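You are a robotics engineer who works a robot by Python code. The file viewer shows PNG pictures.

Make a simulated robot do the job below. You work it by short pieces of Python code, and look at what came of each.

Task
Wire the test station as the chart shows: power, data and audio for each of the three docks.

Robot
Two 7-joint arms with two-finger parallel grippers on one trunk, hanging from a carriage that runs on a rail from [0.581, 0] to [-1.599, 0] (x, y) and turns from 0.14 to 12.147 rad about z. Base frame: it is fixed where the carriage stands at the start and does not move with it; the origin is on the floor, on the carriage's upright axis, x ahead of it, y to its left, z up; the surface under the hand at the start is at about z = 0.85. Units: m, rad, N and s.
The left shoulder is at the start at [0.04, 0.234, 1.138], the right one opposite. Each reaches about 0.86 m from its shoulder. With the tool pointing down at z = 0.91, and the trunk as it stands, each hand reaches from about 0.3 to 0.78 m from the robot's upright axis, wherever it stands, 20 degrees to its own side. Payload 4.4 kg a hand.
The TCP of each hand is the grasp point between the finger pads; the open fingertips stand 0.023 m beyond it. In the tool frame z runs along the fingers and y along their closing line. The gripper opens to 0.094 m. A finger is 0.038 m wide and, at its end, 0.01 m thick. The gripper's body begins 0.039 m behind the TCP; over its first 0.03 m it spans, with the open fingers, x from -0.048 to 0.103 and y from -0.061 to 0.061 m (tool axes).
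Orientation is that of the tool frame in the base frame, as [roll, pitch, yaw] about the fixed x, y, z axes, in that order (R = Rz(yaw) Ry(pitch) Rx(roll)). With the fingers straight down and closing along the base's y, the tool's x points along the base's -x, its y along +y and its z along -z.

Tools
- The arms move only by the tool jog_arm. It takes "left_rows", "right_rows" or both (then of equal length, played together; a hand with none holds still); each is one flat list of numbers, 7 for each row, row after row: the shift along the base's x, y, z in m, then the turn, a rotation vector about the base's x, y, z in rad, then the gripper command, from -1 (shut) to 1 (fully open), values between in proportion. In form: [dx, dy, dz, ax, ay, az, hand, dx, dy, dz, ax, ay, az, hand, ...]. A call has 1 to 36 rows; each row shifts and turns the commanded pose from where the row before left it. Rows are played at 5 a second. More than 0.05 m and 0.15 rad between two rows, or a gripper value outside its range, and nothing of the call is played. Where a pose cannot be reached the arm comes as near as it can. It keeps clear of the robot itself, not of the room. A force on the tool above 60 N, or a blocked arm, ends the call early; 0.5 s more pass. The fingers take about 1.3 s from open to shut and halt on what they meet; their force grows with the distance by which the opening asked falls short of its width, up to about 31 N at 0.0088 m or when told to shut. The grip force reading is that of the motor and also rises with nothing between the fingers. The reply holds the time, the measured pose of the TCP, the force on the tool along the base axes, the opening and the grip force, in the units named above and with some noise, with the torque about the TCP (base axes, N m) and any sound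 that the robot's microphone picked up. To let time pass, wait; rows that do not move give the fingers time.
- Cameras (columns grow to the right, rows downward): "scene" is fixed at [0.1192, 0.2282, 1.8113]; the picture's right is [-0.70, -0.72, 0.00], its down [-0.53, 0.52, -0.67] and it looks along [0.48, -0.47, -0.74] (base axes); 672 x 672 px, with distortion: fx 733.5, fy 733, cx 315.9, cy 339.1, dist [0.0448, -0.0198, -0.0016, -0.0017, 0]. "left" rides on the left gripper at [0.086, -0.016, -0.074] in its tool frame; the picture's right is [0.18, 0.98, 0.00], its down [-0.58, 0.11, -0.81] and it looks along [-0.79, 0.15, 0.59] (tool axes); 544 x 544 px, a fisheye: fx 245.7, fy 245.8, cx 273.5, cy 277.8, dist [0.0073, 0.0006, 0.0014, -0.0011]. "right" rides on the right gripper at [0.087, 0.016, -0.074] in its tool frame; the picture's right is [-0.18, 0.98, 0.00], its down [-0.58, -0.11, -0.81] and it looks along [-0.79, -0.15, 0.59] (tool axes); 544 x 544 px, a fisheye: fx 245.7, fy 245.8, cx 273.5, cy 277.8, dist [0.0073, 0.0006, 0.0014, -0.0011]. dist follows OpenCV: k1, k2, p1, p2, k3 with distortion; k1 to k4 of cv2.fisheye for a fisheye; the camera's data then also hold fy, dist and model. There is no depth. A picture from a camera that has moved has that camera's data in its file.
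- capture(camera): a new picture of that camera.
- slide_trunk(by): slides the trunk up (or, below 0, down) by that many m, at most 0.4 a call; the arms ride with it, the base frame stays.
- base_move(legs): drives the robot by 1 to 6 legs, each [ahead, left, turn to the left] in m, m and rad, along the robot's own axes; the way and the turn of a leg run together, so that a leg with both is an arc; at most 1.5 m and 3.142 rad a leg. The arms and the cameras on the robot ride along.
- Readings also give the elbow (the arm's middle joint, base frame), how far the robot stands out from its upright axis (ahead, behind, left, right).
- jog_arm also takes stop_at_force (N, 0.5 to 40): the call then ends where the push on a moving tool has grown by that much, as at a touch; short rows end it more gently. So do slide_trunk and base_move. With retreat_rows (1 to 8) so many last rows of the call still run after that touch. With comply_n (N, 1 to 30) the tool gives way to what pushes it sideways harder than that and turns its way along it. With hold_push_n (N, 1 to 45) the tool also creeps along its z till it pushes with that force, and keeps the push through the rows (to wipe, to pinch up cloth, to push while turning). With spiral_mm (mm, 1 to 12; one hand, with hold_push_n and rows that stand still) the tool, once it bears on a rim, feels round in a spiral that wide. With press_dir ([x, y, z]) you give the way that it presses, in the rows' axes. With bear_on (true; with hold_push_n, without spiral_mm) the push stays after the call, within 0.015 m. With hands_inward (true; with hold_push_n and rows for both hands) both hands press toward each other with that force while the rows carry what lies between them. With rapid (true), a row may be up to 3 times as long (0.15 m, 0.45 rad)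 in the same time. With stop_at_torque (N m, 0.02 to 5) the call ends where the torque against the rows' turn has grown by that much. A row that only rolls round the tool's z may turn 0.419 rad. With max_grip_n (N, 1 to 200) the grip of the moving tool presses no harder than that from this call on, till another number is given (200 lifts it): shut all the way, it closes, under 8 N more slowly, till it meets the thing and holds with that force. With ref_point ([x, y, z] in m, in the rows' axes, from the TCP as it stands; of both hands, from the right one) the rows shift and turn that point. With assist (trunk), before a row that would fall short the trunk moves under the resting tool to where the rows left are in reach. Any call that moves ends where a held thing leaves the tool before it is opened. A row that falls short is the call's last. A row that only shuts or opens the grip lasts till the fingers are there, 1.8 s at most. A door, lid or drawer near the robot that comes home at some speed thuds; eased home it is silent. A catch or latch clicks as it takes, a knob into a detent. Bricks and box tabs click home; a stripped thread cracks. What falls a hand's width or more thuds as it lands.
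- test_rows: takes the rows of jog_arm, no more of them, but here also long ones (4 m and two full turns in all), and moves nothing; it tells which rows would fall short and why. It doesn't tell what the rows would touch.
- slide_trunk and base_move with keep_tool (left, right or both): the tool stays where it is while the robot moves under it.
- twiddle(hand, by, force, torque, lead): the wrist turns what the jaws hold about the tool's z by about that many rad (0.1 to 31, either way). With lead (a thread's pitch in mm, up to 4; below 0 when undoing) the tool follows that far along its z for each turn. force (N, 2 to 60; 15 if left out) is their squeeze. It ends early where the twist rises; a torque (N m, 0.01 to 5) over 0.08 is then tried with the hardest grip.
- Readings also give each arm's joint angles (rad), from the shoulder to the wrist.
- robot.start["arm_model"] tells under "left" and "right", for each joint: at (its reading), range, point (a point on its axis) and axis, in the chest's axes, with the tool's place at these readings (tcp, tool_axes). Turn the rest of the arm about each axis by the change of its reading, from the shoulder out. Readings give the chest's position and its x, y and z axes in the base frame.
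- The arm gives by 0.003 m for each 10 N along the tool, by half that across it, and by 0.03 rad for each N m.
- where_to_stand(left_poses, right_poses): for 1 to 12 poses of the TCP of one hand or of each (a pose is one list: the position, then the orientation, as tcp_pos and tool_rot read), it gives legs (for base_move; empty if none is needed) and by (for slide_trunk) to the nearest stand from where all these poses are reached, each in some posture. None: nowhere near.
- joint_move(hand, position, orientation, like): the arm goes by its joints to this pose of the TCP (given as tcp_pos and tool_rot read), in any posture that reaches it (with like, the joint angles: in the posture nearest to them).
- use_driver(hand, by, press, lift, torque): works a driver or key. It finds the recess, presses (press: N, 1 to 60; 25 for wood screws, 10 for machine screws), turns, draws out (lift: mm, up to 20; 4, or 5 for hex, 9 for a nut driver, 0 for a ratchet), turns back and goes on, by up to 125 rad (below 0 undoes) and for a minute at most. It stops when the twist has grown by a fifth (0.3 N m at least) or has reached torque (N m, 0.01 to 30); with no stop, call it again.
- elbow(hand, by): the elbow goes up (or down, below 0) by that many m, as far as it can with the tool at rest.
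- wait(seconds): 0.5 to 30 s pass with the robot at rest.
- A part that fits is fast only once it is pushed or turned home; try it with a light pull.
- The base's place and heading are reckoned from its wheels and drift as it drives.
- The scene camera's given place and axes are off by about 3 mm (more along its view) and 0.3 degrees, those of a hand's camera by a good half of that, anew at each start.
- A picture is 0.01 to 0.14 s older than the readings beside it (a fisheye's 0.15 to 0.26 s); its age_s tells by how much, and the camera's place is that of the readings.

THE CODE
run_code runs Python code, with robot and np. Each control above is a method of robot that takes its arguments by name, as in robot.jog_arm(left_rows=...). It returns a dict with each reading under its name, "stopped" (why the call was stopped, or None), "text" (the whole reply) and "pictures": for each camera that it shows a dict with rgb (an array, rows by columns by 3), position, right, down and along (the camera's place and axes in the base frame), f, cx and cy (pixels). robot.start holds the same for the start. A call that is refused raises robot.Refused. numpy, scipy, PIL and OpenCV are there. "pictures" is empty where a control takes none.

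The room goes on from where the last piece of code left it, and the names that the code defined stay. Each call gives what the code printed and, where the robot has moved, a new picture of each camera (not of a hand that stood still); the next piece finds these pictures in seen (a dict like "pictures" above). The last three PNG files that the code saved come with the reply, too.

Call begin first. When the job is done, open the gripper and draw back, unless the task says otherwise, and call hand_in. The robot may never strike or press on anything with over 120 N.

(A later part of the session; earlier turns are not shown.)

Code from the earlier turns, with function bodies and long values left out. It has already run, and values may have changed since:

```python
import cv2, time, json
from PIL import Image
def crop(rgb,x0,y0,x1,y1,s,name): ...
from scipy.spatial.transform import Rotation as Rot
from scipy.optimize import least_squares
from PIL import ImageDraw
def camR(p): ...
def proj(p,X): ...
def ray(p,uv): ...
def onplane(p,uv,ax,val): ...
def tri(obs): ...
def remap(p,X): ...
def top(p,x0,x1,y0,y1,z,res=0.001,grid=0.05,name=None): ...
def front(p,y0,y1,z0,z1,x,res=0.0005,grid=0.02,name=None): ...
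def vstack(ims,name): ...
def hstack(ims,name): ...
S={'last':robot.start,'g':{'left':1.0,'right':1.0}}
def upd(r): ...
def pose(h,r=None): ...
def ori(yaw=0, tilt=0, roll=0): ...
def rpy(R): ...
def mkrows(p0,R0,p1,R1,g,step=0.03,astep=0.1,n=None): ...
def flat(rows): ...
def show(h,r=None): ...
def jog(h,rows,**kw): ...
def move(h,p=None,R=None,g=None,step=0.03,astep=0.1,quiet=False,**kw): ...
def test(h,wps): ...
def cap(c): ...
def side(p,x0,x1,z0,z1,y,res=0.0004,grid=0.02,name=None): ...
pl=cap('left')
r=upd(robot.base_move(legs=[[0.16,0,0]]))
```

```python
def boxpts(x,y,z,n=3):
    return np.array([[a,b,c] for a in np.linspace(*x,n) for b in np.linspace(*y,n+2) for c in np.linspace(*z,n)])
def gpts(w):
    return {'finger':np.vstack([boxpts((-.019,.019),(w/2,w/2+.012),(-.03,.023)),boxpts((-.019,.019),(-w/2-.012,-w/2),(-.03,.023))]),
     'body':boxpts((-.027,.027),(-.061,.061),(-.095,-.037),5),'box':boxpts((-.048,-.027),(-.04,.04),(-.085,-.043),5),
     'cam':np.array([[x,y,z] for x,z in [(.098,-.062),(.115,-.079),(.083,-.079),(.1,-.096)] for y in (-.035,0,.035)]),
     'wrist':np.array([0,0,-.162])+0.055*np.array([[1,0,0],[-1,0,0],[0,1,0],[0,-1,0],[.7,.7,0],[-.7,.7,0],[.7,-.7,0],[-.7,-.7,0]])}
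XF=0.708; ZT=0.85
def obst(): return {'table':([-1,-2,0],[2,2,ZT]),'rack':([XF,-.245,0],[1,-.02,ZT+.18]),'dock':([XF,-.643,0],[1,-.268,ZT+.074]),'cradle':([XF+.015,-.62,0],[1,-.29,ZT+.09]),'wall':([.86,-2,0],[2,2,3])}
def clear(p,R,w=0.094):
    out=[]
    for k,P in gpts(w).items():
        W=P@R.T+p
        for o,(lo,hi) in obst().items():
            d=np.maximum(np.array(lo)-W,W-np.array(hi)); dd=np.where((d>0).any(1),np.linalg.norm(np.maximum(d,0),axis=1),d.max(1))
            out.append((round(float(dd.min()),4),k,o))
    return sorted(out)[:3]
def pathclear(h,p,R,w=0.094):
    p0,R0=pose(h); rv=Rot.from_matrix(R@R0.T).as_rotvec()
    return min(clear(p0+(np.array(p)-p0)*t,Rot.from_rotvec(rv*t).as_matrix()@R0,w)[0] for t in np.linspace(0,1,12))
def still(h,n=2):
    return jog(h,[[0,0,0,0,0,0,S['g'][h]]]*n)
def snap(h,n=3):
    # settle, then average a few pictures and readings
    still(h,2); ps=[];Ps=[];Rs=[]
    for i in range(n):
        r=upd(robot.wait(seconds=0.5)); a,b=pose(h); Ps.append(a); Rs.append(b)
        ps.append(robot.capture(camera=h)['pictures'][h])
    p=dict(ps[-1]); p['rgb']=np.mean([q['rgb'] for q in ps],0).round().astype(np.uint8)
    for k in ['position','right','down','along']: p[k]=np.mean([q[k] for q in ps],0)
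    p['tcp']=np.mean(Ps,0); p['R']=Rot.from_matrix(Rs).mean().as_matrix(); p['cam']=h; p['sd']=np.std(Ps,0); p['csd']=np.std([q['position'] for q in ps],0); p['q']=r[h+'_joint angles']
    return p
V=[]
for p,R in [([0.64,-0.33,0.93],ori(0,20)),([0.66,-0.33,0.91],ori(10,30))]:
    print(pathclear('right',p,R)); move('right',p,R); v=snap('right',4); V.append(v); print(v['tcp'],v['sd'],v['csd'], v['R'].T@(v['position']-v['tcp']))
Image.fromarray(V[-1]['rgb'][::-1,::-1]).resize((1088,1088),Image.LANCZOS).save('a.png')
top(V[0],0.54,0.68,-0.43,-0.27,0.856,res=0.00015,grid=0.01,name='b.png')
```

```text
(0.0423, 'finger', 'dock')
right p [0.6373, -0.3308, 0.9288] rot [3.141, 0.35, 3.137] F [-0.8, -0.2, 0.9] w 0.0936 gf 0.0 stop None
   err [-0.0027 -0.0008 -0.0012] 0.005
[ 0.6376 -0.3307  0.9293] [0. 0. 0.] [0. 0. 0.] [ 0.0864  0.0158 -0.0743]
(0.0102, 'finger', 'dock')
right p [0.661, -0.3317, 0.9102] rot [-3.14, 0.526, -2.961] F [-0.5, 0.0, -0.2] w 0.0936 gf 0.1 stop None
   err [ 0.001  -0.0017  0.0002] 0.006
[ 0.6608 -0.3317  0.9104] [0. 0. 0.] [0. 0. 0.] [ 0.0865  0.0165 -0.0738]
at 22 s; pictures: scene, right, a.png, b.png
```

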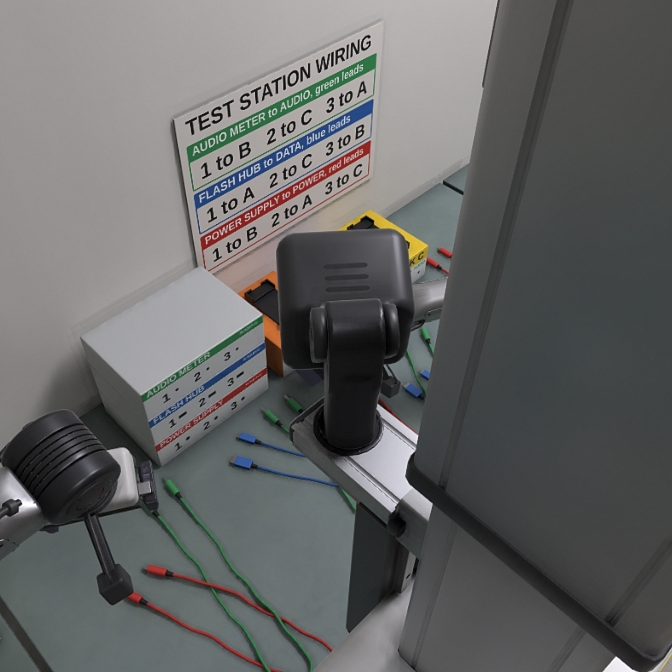

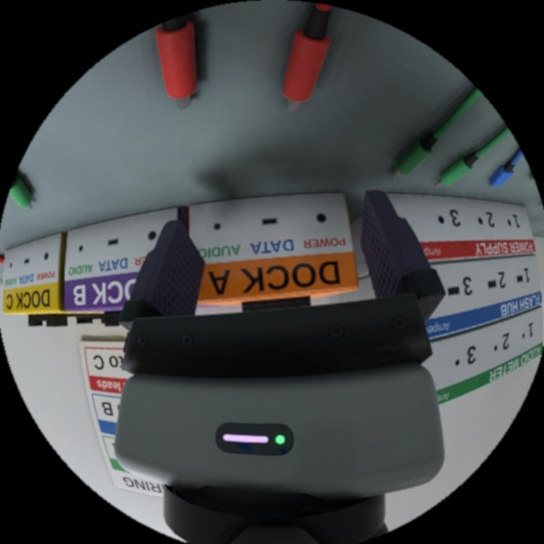

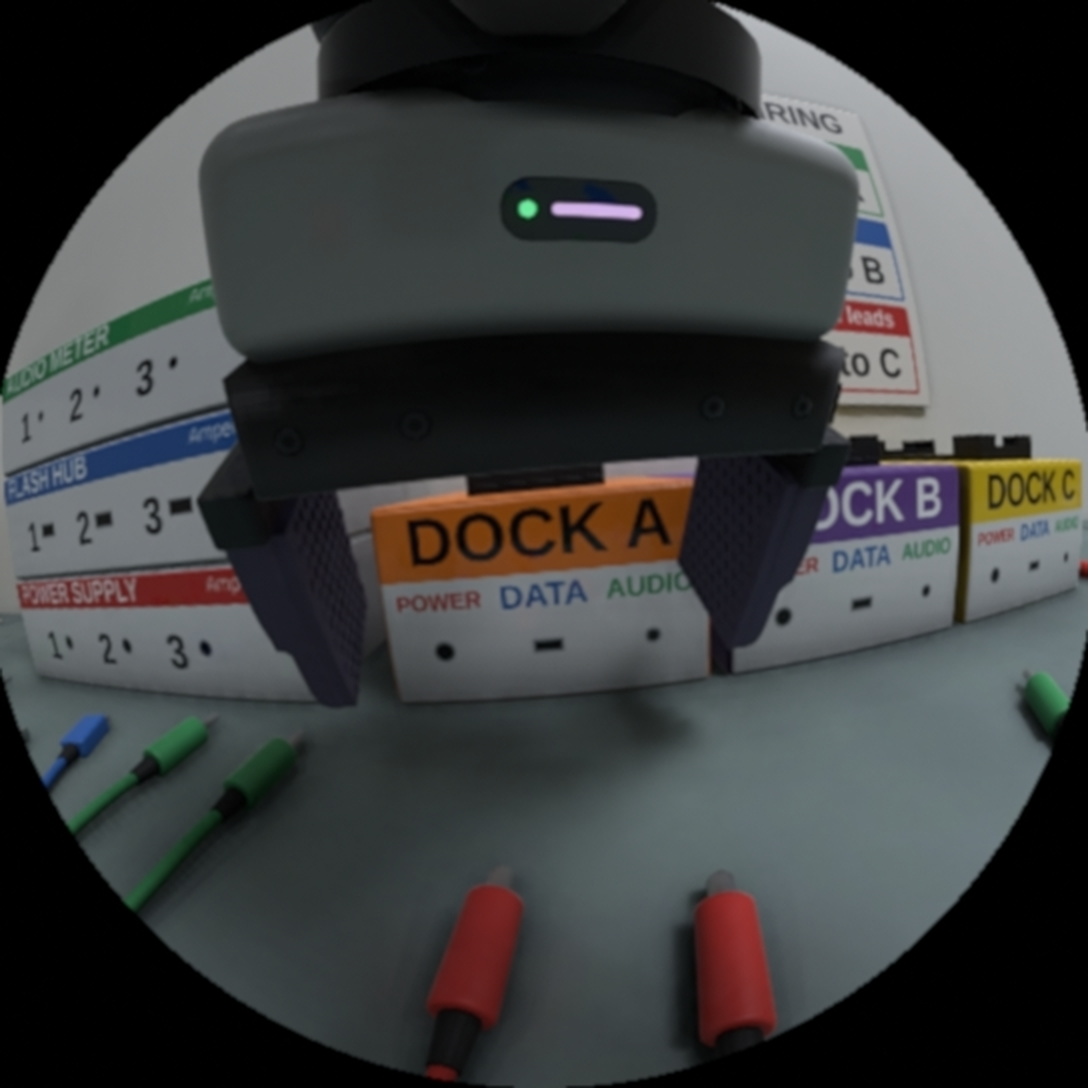

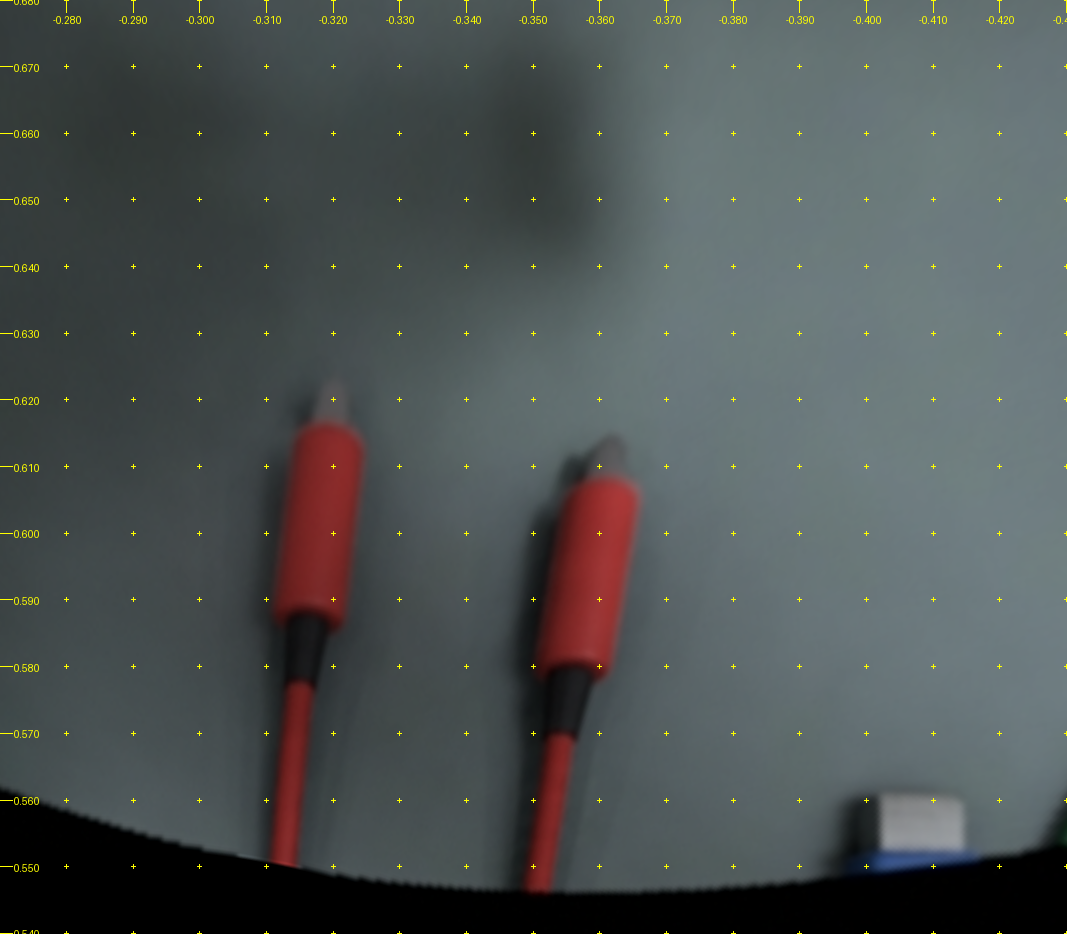

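```python
for i in range(4):
    r=upd(robot.wait(seconds=0.5)); q=robot.capture(camera='right')['pictures']['right']; print(r['right_tcp_pos'],r['right_tool_rot'],r['right_contact_force'],q['position'],q['along'])
for i in range(3):
    r=still('right',1); q=r['pictures']['right']; print(r['right_tcp_pos'],r['right_tool_rot'],r['right_contact_force'],q['position'],q['along'])
L=[([0.65,-0.45,0.915],ori(0,25)),([0.655,-0.57,0.915],ori(0,25)),([0.65,-0.60,0.93],ori(15,10)),([0.64,-0.50,0.92],ori(-25,30)),([0.63,-0.45,0.98],ori(0,0)),([0.63,-0.38,0.92],ori(25,25)),([0.63,-0.27,0.92],ori(-25,20)),
   ([0.64,-0.17,0.915],ori(0,25)),([0.64,-0.12,0.97],ori(0,25)),([0.64,-0.12,1.03],ori(0,20)),([0.62,-0.2,1.02],ori(25,30)),([0.62,-0.07,0.95],ori(-15,35)),([0.635,-0.08,0.915],ori(10,25))]
for p,R in L:
    c=pathclear('right',p,R); print(c)
    assert c[0]>0.012
    move('right',p,R,quiet=True); V.append(snap('right',2))
```

```text
[0.6608, -0.3316, 0.9104] [-3.14, 0.524, -2.963] [-0.2, -0.4, 0.3] [ 0.5478 -0.3352  0.931 ] [ 0.993   0.0285 -0.115 ]
[0.6608, -0.3316, 0.9104] [-3.14, 0.524, -2.963] [-0.9, -0.3, 0.1] [ 0.5478 -0.3352  0.931 ] [ 0.993   0.0285 -0.115 ]
[0.6608, -0.3316, 0.9104] [-3.14, 0.524, -2.963] [-1.5, -0.9, -0.3] [ 0.5478 -0.3352  0.931 ] [ 0.993   0.0285 -0.115 ]
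[0.6608, -0.3316, 0.9104] [-3.14, 0.524, -2.963] [-0.3, 0.5, -0.4] [ 0.5478 -0.3352  0.931 ] [ 0.993   0.0285 -0.115 ]
Traceback (most recent call last):
  File "code9", line 5, in <module>
    r=still('right',1); q=r['pictures']['right']; print(r['right_tcp_pos'],r['right_tool_rot'],r['right_contact_force'],q['position'],q['along'])
                          ~~~~~~~~~~~~~^^^^^^^^^
KeyError: 'right'
at 24 s; pictures: scene
```

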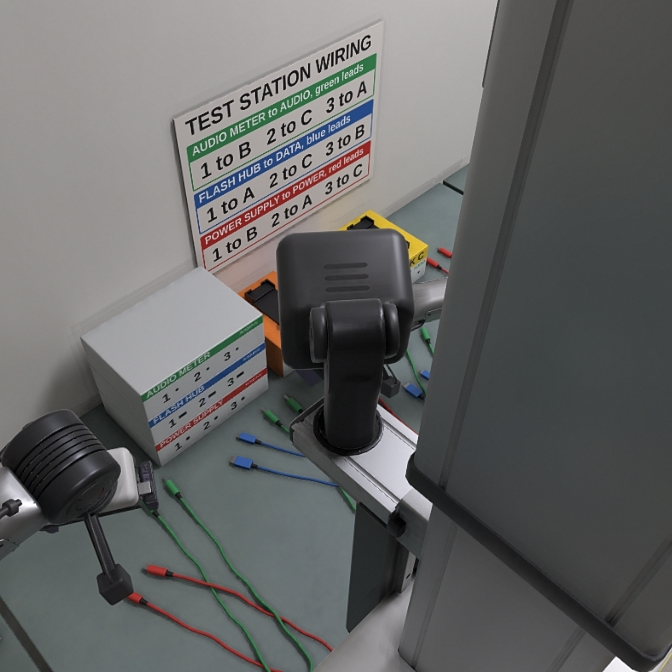

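```python
L=[([0.65,-0.45,0.915],ori(0,25)),([0.655,-0.57,0.915],ori(0,25)),([0.64,-0.60,0.93],ori(15,10)),([0.63,-0.50,0.92],ori(-25,30)),([0.63,-0.45,0.98],ori(0,0)),([0.63,-0.38,0.92],ori(25,25)),([0.63,-0.27,0.92],ori(-25,20)),
   ([0.64,-0.17,0.915],ori(0,25)),([0.64,-0.12,0.97],ori(0,25)),([0.64,-0.12,1.03],ori(0,20)),([0.62,-0.2,1.02],ori(25,30)),([0.62,-0.07,0.95],ori(-15,35)),([0.635,-0.08,0.915],ori(10,25))]
move('left',[0.52,0.25,1.12],quiet=True)
for p,R in L:
    c=pathclear('right',p,R); print(c)
    assert c[0]>0.009
    move('right',p,R,quiet=True); V.append(snap('right',2))
```

```text
left p [0.5162, 0.2491, 1.1177] rot [-3.134, 0.352, 2.622] F [-0.2, -0.4, 1.0] w 0.0938 gf 0.0 stop None
   err [-0.0038 -0.0009 -0.0023] 0.005
(0.0094, 'finger', 'dock')
right p [0.6526, -0.4493, 0.9165] rot [3.135, 0.436, 3.138] F [0.4, -0.4, 0.3] w 0.0936 gf 0.0 stop None
   err [0.0026 0.0007 0.0015] 0.006
(0.0261, 'finger', 'dock')
(0.0264, 'finger', 'dock')
right p [0.65, -0.5759, 0.9194] rot [-3.134, 0.37, -3.074] F [1.1, -1.2, 0.3] w 0.0936 gf 0.1 stop None
   err [ 0.01    0.0241 -0.0106] 0.277
(0.0277, 'finger', 'dock')
(0.0283, 'finger', 'dock')
(0.0286, 'finger', 'dock')
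(0.0277, 'finger', 'dock')
(0.0287, 'finger', 'rack')
right p [0.6408, -0.172, 0.9178] rot [3.141, 0.432, 3.138] F [0.2, 1.0, 0.0] w 0.0936 gf 0.0 stop None
   err [ 0.0008 -0.002   0.0028] 0.005
(0.0388, 'finger', 'table')
(0.0417, 'finger', 'rack')
(0.0377, 'finger', 'rack')
(0.0399, 'finger', 'rack')
right p [0.622, -0.0729, 0.9492] rot [3.136, 0.613, 2.876] F [0.6, 0.3, 0.5] w 0.0936 gf 0.0 stop None
   err [ 0.002  -0.0029 -0.0008] 0.005
(0.0361, 'finger', 'table')
at 65 s; pictures: scene, right, left
```

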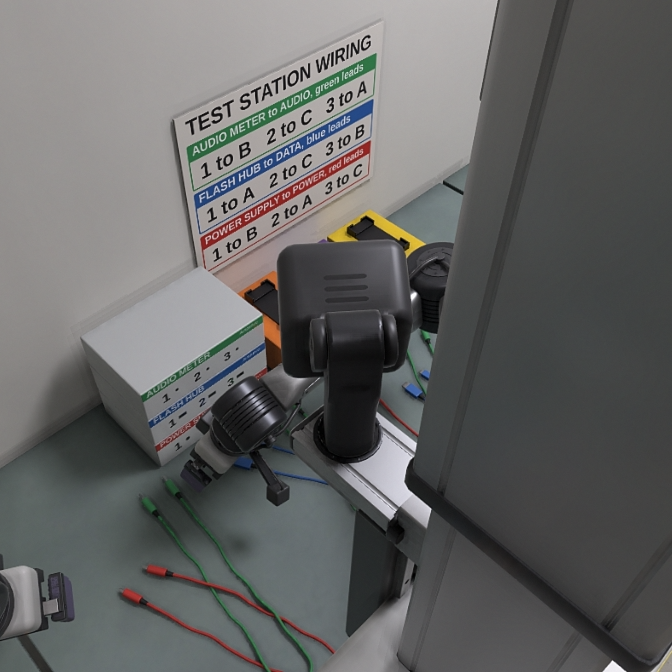

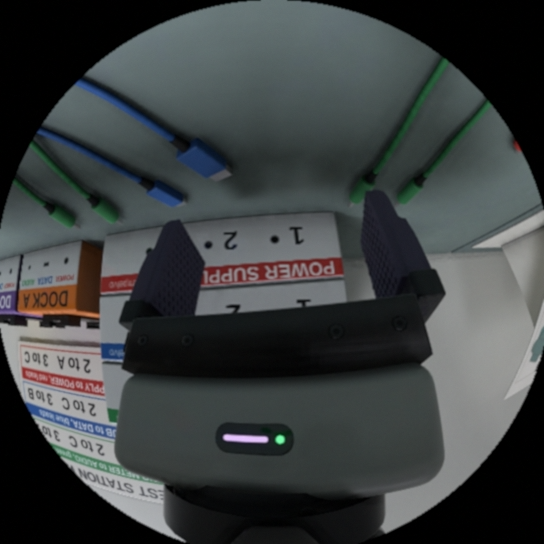

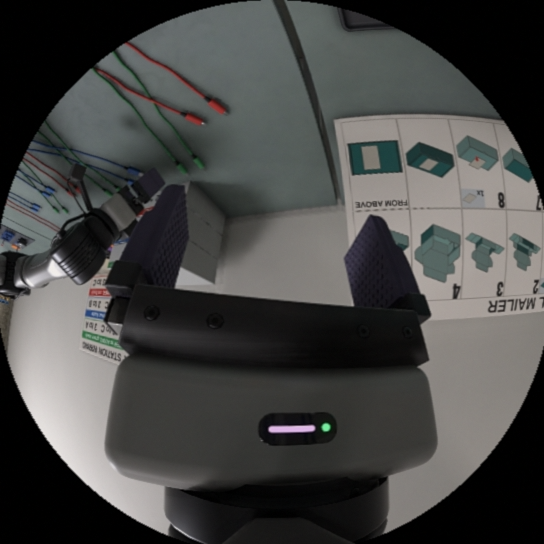

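```python
for v in V: print(v['tcp'],v['q'],v['R'].T@(v['position']-v['tcp']))
SOCK={}
for i,y in enumerate([-0.076,-0.131,-0.186]):
    for k,z in zip('pda',[0.870,0.930,0.990]): SOCK[k+str(i+1)]=np.array([0.710,y,z])
for n,y in zip('ABC',[-0.330,-0.454,-0.578]):
    for k,dy in zip('pda',[0.037,0,-0.037]): SOCK[k+n]=np.array([0.710,y+dy,0.868])
def patch(p,c,half=0.009,res=0.0002):
    g=np.arange(-half,half+1e-9,res)
    X=np.stack(np.broadcast_arrays(c[0],c[1]-g[None,:],c[2]-g[:,None]),-1)
    return remap(p,X),g
ims=[]
for v in V:
    ims.append(hstack([Image.fromarray(patch(v,c,0.012,0.0004)[0]) for c in SOCK.values()],None))
vstack(ims,'a.png'); print(list(SOCK))
```

```text
[ 0.6376 -0.3307  0.9293] [1.662, 1.183, -1.869, 2.117, -1.958, 1.175, -2.108] [ 0.0864  0.0158 -0.0743]
[ 0.6608 -0.3317  0.9104] [1.592, 1.203, -1.876, 2.086, -2.128, 0.953, -2.236] [ 0.0865  0.0165 -0.0738]
[ 0.653  -0.4489  0.9166] [1.604, 1.375, -1.84, 1.941, -1.927, 0.993, -2.456] [ 0.0879  0.0172 -0.0739]
[ 0.6545 -0.5679  0.9145] [1.566, 1.464, -1.791, 1.67, -1.714, 0.925, -2.88] [ 0.0866  0.0157 -0.076 ]
[ 0.6502 -0.5762  0.9199] [1.573, 1.454, -1.799, 1.621, -1.637, 0.976, -3.014] [ 0.0873  0.0155 -0.0736]
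[ 0.6294 -0.5012  0.919 ] [1.522, 1.461, -1.789, 1.99, -2.178, 1.077, -1.979] [ 0.0874  0.0167 -0.0757]
[ 0.6292 -0.4499  0.9806] [1.667, 1.29, -1.686, 1.813, -1.55, 1.545, -2.623] [ 0.0868  0.0166 -0.0737]
[ 0.6309 -0.3811  0.9193] [1.485, 1.361, -1.703, 2.054, -1.819, 0.97, -2.822] [ 0.0871  0.0172 -0.0741]
[ 0.6311 -0.2687  0.9186] [1.478, 0.995, -1.693, 2.159, -2.082, 1.457, -1.482] [ 0.087   0.016  -0.0738]
[ 0.6413 -0.1718  0.9177] [1.478, 0.803, -1.693, 2.166, -2.162, 1.381, -1.693] [ 0.0878  0.0166 -0.0736]
[ 0.6391 -0.1184  0.9673] [1.585, 0.665, -1.642, 2.152, -2.03, 1.484, -1.614] [ 0.0871  0.0169 -0.0751]
[ 0.6399 -0.1196  1.0314] [1.684, 0.663, -1.552, 2.103, -1.799, 1.555, -1.703] [ 0.087   0.0174 -0.0738]
[ 0.6179 -0.1988  1.0191] [1.614, 1.021, -1.534, 2.3, -1.913, 1.269, -2.239] [ 0.0869  0.0162 -0.0735]
[ 0.6219 -0.0731  0.9494] [1.491, 0.471, -1.642, 2.173, -2.262, 1.751, -1.211] [ 0.0873  0.0165 -0.0747]
[ 0.6345 -0.0794  0.9153] [1.468, 0.586, -1.665, 2.114, -2.15, 1.403, -1.726] [ 0.0882  0.0179 -0.0749]
['p1', 'd1', 'a1', 'p2', 'd2', 'a2', 'p3', 'd3', 'a3', 'pA', 'dA', 'aA', 'pB', 'dB', 'aB', 'pC', 'dC', 'aC']
at 65 s; pictures: a.png
```

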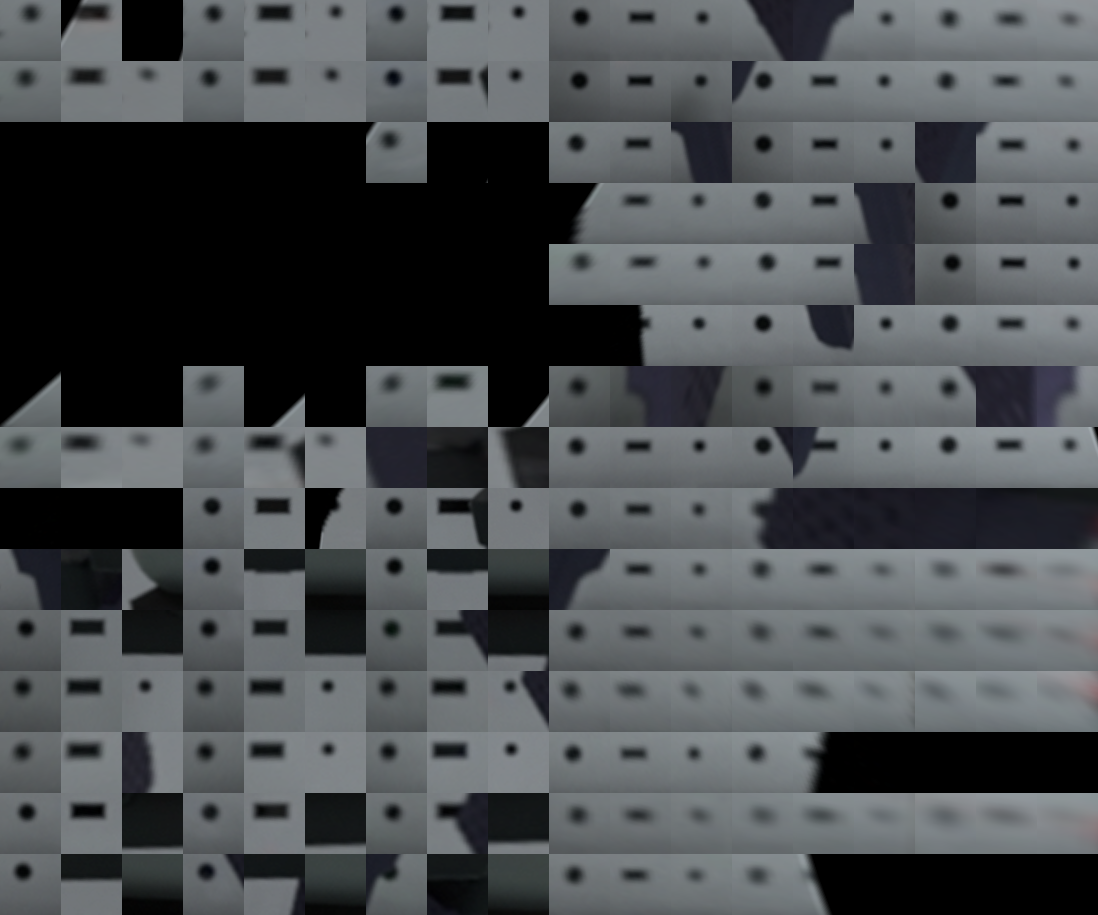

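```python
from scipy import ndimage as ndi
for k in SOCK: SOCK[k][2]+=0.0055 if k[1] in '123' else 0.0045
def detect(p,k,c=None):
    c=SOCK[k] if c is None else c
    d=np.linalg.norm(c-p['position'])
    if d>0.30 or (c-p['position'])[0]/d<0.5: return None
    uv=proj(p,c)
    if np.hypot(*(uv-[272,272]))>255: return None
    im,g=patch(p,c,0.011,0.0002); a=im.astype(float).mean(2)
    hw,hh={'p':(.0065,.0065),'a':(.0055,.0055),'d':(.0095,.0058) if k[1] in '123' else (.008,.005)}[k[0]]
    cy=cz=0
    for it in range(4):
        Y,Z=np.meshgrid(g-cy,g-cz); m=(abs(Y)<=hw)&(abs(Z)<=hh); ring=m&~((abs(Y)<=hw-.001)&(abs(Z)<=hh-.001))
        A=np.c_[np.ones(ring.sum()),Y[ring],Z[ring]]; co=np.linalg.lstsq(A,a[ring],rcond=None)[0]; bg=co[0]+co[1]*Y+co[2]*Z
        if co[0]<45: return None
        w=np.clip(1-a/np.maximum(bg,1)-0.12,0,None)*m
        if w.sum()<30: return None
        cy+=(w*Y).sum()/w.sum(); cz+=(w*Z).sum()/w.sum()
        if abs(cy)>.004 or abs(cz)>.004: return None
    if np.std(a[ring]-bg[ring])/co[0]>0.05: return None
    return proj(p,c-np.array([0,cy,cz]))
OBS=[(i,k,detect(v,k)) for i,v in enumerate(V) for k in SOCK]; OBS=[o for o in OBS if o[2] is not None]
print(len(OBS),{k:sum(o[1]==k for o in OBS) for k in SOCK})
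NOM={'right':(np.array([0.087,0.016,-0.074]),),'left':(np.array([0.086,-0.016,-0.074]),)}
def orth(M):
    u,s,vt=np.linalg.svd(M); return u@vt
CT={h:orth(np.mean([camR(v)@v['R'] for v in V],0)) for h in ['right']}
def corr(p,x,mode):
    q=dict(p)
    if mode=='cam':
        C=orth(camR(p)); pos=p['position']
    else:
        C=CT[p['cam']]@p['R'].T; pos=p['tcp']+p['R']@NOM[p['cam']][0]
    q['position']=pos+C.T@x[:3]; C=Rot.from_rotvec(x[3:6]).as_matrix()@C
    q['right'],q['down'],q['along']=C
    if len(x)>6: q['f']=p['f']*(1+x[6]); q['fy']=p['fy']*(1+x[6]); q['cx']=p['cx']+x[7]; q['cy']=p['cy']+x[8]
    return q
keys=list(SOCK)
def ba(mode,nc=6):
    def f(x):
        cs=[corr(v,x[:nc],mode) for v in V]; X=x[nc:].reshape(-1,3)
        return np.concatenate([proj(cs[i],X[keys.index(k)])-uv for i,k,uv in OBS]+[(X-np.array(list(SOCK.values()))).ravel()*10])
    s=least_squares(f,np.r_[np.zeros(nc),np.array(list(SOCK.values())).ravel()],x_scale=1e-3,loss='soft_l1',f_scale=0.5)
    res=s.fun[:2*len(OBS)].reshape(-1,2); print(mode,nc,'rms',res.std(),s.x[:nc])
    return s,res
for mode in ['cam','tcp']:
    s,res=ba(mode)
    for k,X in zip(keys,s.x[6:].reshape(-1,3)): print(k,X,end='; ')
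    print(); print([np.round(res[[o[0]==i for o in OBS]].mean(0),2) for i in range(len(V))])
s,res=ba('cam',9)
```

```text
101 {'p1': 4, 'd1': 4, 'a1': 1, 'p2': 9, 'd2': 7, 'a2': 3, 'p3': 8, 'd3': 4, 'a3': 4, 'pA': 9, 'dA': 7, 'aA': 9, 'pB': 5, 'dB': 5, 'aB': 6, 'pC': 6, 'dC': 6, 'aC': 4}
cam 6 rms 0.5908251502661622 [ 0.0011 -0.0029 -0.0011  0.0038  0.0046  0.0047]
p1 [ 0.709  -0.0736  0.8729]; d1 [ 0.7092 -0.0737  0.9329]; a1 [ 0.7088 -0.0726  0.994 ]; p2 [ 0.7099 -0.1292  0.8723]; d2 [ 0.7097 -0.1289  0.9328]; a2 [ 0.7099 -0.1278  0.9936]; p3 [ 0.7095 -0.1844  0.8726]; d3 [ 0.7103 -0.1834  0.9331]; a3 [ 0.7102 -0.1832  0.9934]; pA [ 0.709  -0.2923  0.87  ]; dA [ 0.7089 -0.3294  0.8702]; aA [ 0.7089 -0.3664  0.8702]; pB [ 0.709  -0.4171  0.87  ]; dB [ 0.7088 -0.4544  0.8702]; aB [ 0.7079 -0.4911  0.871 ]; pC [ 0.7089 -0.5427  0.8708]; dC [ 0.709  -0.5799  0.8708]; aC [ 0.709  -0.6171  0.8708]; 
[array([ 0.61, -1.23]), array([-0.03, -0.1 ]), array([0.02, 1.18]), array([-0.36, -0.25]), array([0.9 , 0.19]), array([-0.58,  0.04]), array([0.17, 0.37]), array([ 0.24, -0.58]), array([-0.21,  0.79]), array([ 0.49, -0.54]), array([0.17, 0.03]), array([-0.6 , -0.13]), array([-0.6 ,  0.34]), array([0.46, 0.01]), array([-0.6 , -0.48])]
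tcp 6 rms 0.4680174578848098 [ 0.0013 -0.0008 -0.0006 -0.0001  0.0041  0.0028]
p1 [ 0.7097 -0.0745  0.8739]; d1 [ 0.7093 -0.0743  0.9344]; a1 [ 0.7095 -0.0738  0.9953]; p2 [ 0.7099 -0.1295  0.874 ]; d2 [ 0.7099 -0.1292  0.9342]; a2 [ 0.71   -0.1286  0.9951]; p3 [ 0.7098 -0.1844  0.8741]; d3 [ 0.7103 -0.1839  0.9345]; a3 [ 0.7107 -0.1834  0.995 ]; pA [ 0.71   -0.2924  0.8711]; dA [ 0.71   -0.3296  0.8714]; aA [ 0.7099 -0.3668  0.8712]; pB [ 0.7092 -0.4177  0.8713]; dB [ 0.7089 -0.4546  0.8717]; aB [ 0.7087 -0.4915  0.8719]; pC [ 0.7085 -0.5424  0.872 ]; dC [ 0.7087 -0.5791  0.872 ]; aC [ 0.7094 -0.6163  0.8713]; 
[array([ 0.13, -0.07]), array([0.13, 0.1 ]), array([-0.36, -0.26]), array([-0.47,  0.84]), array([ 0.37, -1.01]), array([0.11, 0.61]), array([0.18, 0.28]), array([ 0.31, -0.54]), array([-0.39,  0.09]), array([ 0.59, -1.3 ]), array([0.21, 0.5 ]), array([-0.17, -0.23]), array([-0.64,  0.06]), array([ 0.14, -0.01]), array([-0.02, -0.02])]
cam 9 rms 0.5827576952074348 [ 0.0014 -0.0024 -0.0012  0.0065 -0.0154  0.0036  0.0001  5.1405  1.0553]
at 65 s; pictures: none, as the robot has not moved
```

```python
s,res=ba('tcp'); CAL={'right':s.x[:6].copy()}
for k,X in zip(keys,s.x[6:].reshape(-1,3)): SOCK[k]=X.copy()
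move('right',[0.52,-0.15,1.05],ori(0,10),quiet=True)
move('right',[0.50,-0.30,1.13],ori(0,10),quiet=True)
q=list(S['last']['right_joint angles']); print(q)
like=q[:4]+[q[4]+np.pi,-q[5],q[6]+np.pi]
try:
    r=upd(robot.joint_move(hand='right',position=[0.50,-0.30,1.13],orientation=rpy(ori(0,10)),like=like)); print(r['text'])
except robot.Refused as e: print(e)
```

```text
tcp 6 rms 0.4680174578848098 [ 0.0013 -0.0008 -0.0006 -0.0001  0.0041  0.0028]
[1.772, 1.251, -1.241, 2.396, -1.3, 1.799, -1.96]
time_s: 74.0
left_tcp_pos: [0.5174, 0.2484, 1.1181]
left_tool_rot: [-3.136, 0.348, 2.626]
left_contact_force: [0.1, -0.4, -0.2]
left_wrist_torque: [-0.03, 0.0, 0.01]
left_width: 0.0938
left_gripper_force: 0.0
left_joint angles: [1.703, 1.187, -1.22, 2.438, 1.731, -1.576, 0.761]
left_elbow: [0.3616, 0.5716, 1.174]
right_tcp_pos: [0.5011, -0.3006, 1.1302]
right_tool_rot: [3.139, 0.172, 3.137]
right_contact_force: [-0.6, -0.8, -0.2]
right_wrist_torque: [-0.03, 0.01, 0.01]
right_width: 0.0936
right_gripper_force: 0.1
right_joint angles: [1.731, 1.244, -1.19, 2.393, 1.845, -1.82, 1.187]
right_elbow: [0.3421, -0.5812, 1.1751]
trunk travel left (down, up): [-0.275, 0.495]
robot x, y, heading: [0.1587, 0.0026, 0.0]
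stands out: [0.409, 0.094, 0.64, 0.652]
chest position: [0.159, 0.0002, 1.141]
chest axes: [[1.0, 0.0017, 0.0], [-0.0017, 1.0, 0.0], [0.0, 0.0, 1.0]]
at 74 s; pictures: scene, right
```

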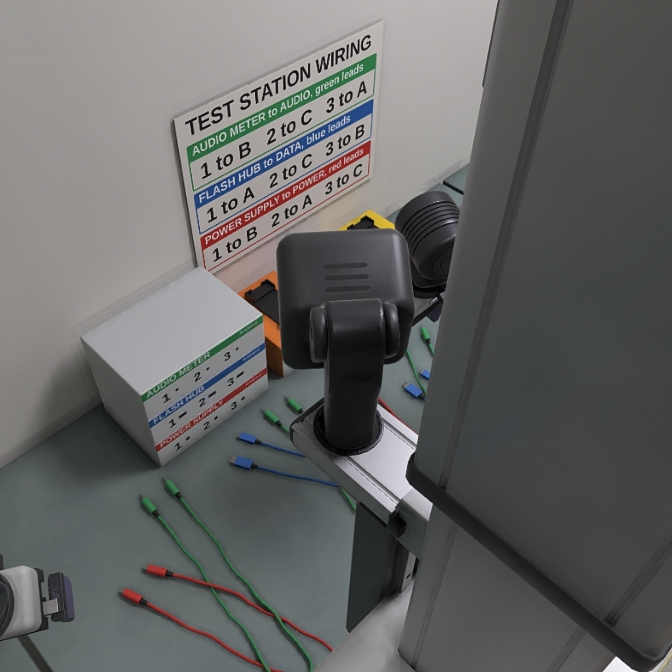

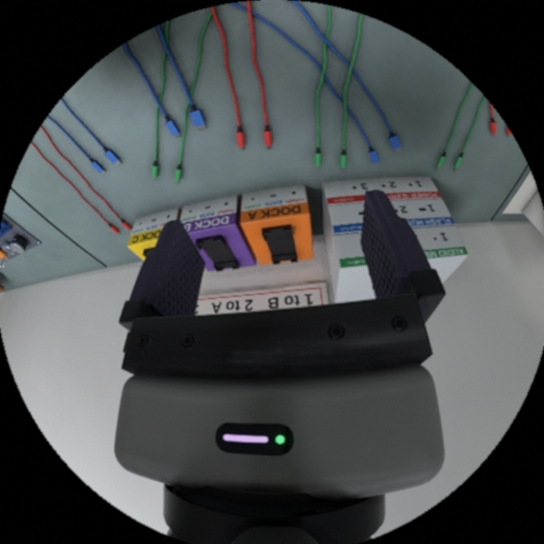

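```python
def C(p): return corr(p,CAL[p['cam']],'tcp') if p.get('cam') in CAL else p
p,R=[0.45,-0.33,0.96],ori(0,-22)
print(test('right',[(p,R)])); print(test('left',[([0.45,0.05,0.96],ori(0,-22))]))
move('right',p,R); v1=snap('right',2); print(v1['q'])
move('left',[0.45,0.06,0.96],ori(0,-22)); v2=snap('left',2); print(v2['q'])
top(C(v1),0.22,0.70,-0.60,-0.08,0.853,res=0.0005,name='a.png')
top(v2,0.22,0.72,-0.28,0.2,0.853,res=0.0005,name='b.png')
```

```text
every row is in reach
every row is in reach
right p [0.4488, -0.3304, 0.9613] rot [3.136, -0.384, -3.134] F [-1.0, 0.7, 0.3] w 0.0936 gf 0.0 stop None
   err [-0.0012 -0.0004  0.0013] 0.008
[1.342, 1.342, -1.426, 2.363, 1.808, -1.747, 1.042]
left p [0.4526, 0.0607, 0.9595] rot [3.139, -0.385, 3.139] F [1.1, -0.4, 0.5] w 0.0938 gf 0.0 stop None
   err [ 0.0026  0.0007 -0.0005] 0.004
[1.487, 0.499, -1.552, 2.253, 1.88, -1.536, 1.745]
at 81 s; pictures: scene, right, left, a.png, b.png
```

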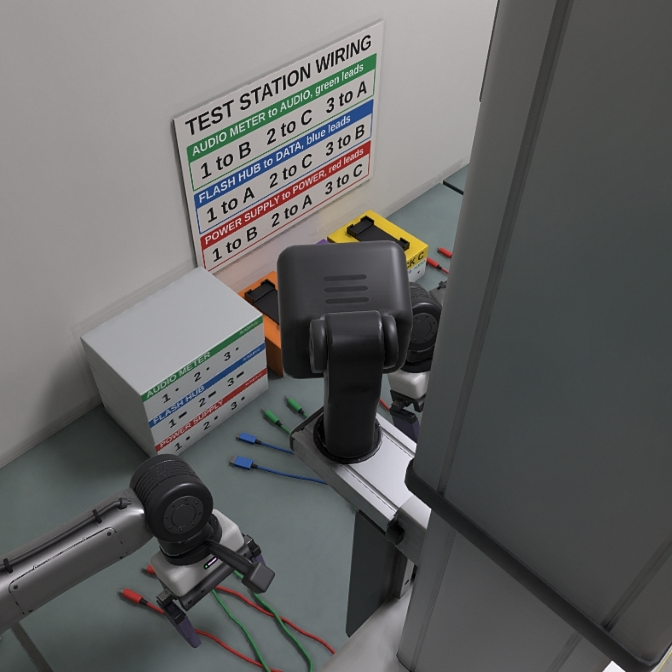

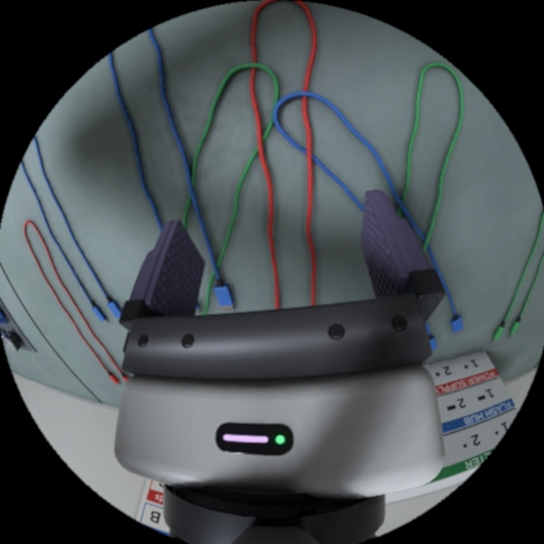

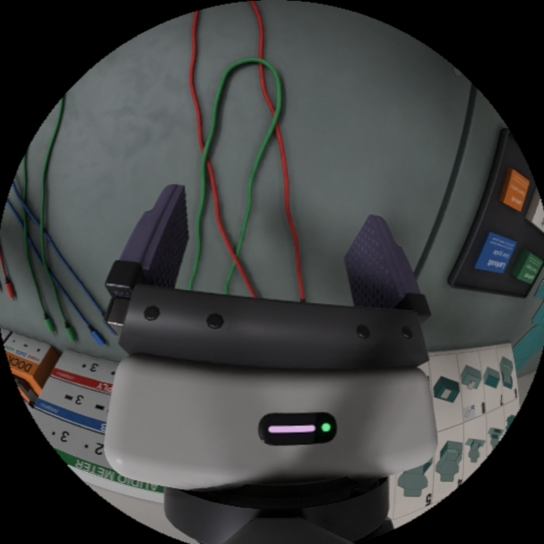

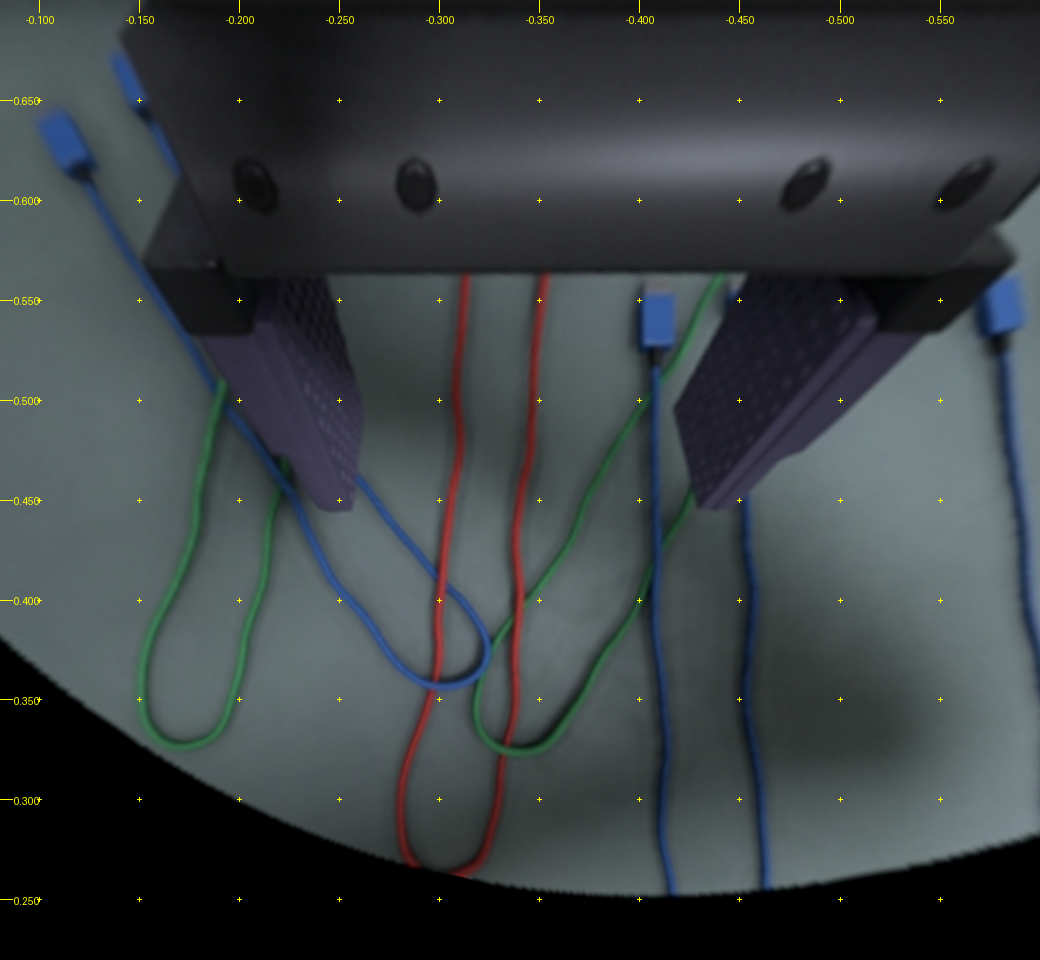

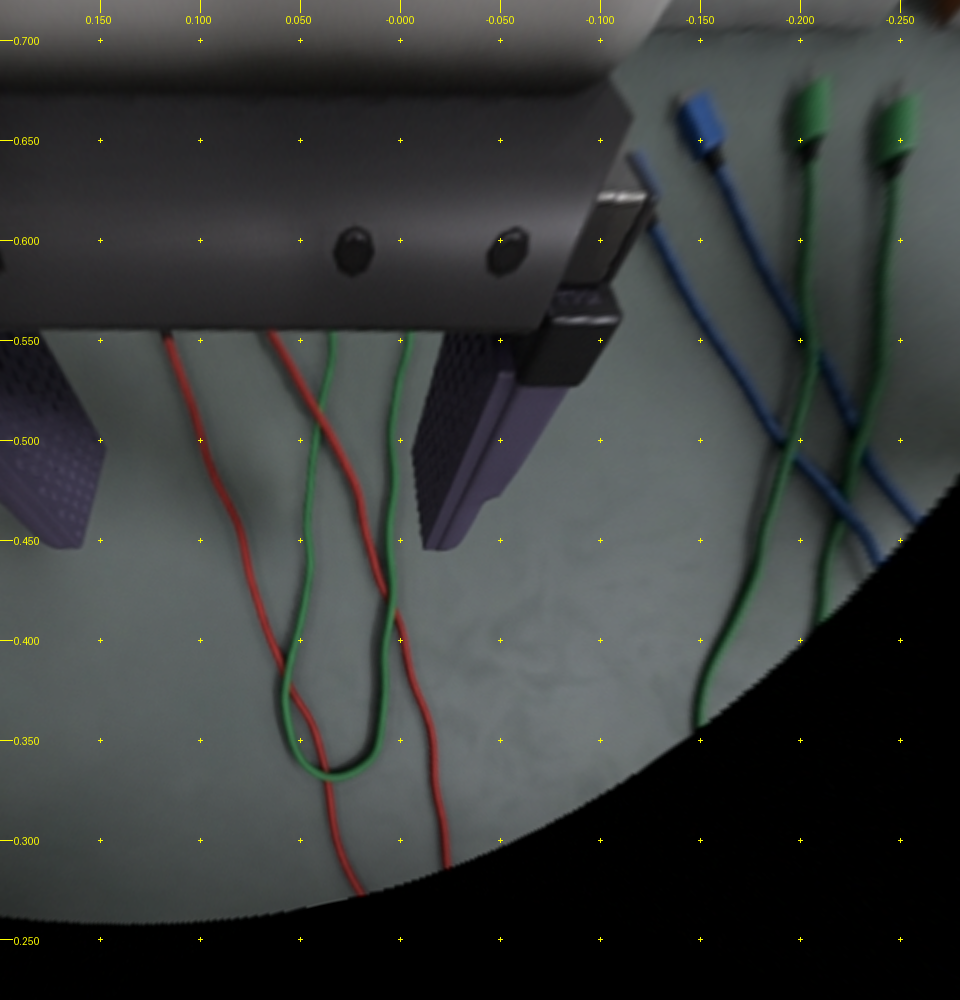

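```python
def fine(h,p,R,tol=0.0003,atol=0.004,n=5,verbose=False):
    p=np.array(p,float)
    for i in range(n):
        p0,R0=pose(h); e=p-p0; ea=Rot.from_matrix(R@R0.T).as_rotvec()
        if verbose: print('  fine',e*1000,ea)
        if np.abs(e).max()<tol and np.abs(ea).max()<atol: break
        jog(h,mkrows(p0,R0,p,R,S['g'][h])+[[0,0,0,0,0,0,S['g'][h]]]*2)
    p0,R0=pose(h); return p-p0,Rot.from_matrix(R@R0.T).as_rotvec()
def gw(w): return float(np.clip(w/0.047-1,-1,1))
move('left',[0.52,0.15,1.05],ori(-30,10),quiet=True)
t0=time.time()
move('right',[0.60,-0.36,0.92],ori(-7,3),g=gw(0.03))
print(fine('right',[0.60,-0.36,0.92],ori(-7,3),verbose=True))
print(fine('right',[0.601,-0.361,0.921],ori(-7,3),verbose=True))
v=snap('right',2); print(time.time()-t0)
top(C(v),0.54,0.66,-0.42,-0.29,0.857,res=0.00015,grid=0.01,name='a.png')
```

```text
right p [0.5981, -0.359, 0.9176] rot [-3.139, 0.052, 3.019] F [-0.5, 0.1, -0.2] w 0.0298 gf 0.1 stop None
   err [-0.0019  0.001  -0.0024] 0.003
  fine [ 1.9 -1.   2.4] [ 0.0025 -0.0007  0.0006]
  fine [-3.2 -0.3 -1. ] [ 0.0025 -0.0007  0.0006]
  fine [1.9 0.4 0. ] [ 0.0025 -0.0007  0.0006]
  fine [-1.   0.7  0.3] [-0.004   0.0052  0.0022]
  fine [ 0.2 -0.1 -0.1] [-0.0012 -0.0052  0.0014]
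(array([ 0.0004, -0.0002, -0.0001]), array([ 0.0015, -0.0005, -0.0065]))
  fine [ 1.4 -1.2  0.9] [ 0.0015 -0.0005 -0.0065]
  fine [ 0.2 -0.3  0.6] [0.0017 0.0004 0.0035]
  fine [ 0.3 -0.4  0.7] [0.0017 0.0004 0.0035]
  fine [-0.4 -0.3 -1.6] [-0.003   0.005  -0.0078]
  fine [-0.5  1.4  1.9] [-0.0026 -0.0081  0.0023]
(array([ 0.0011, -0.0008, -0.0006]), array([ 0.0044, -0.0019,  0.0027]))
7.146675109863281
at 94 s; pictures: scene, right, left, a.png
```

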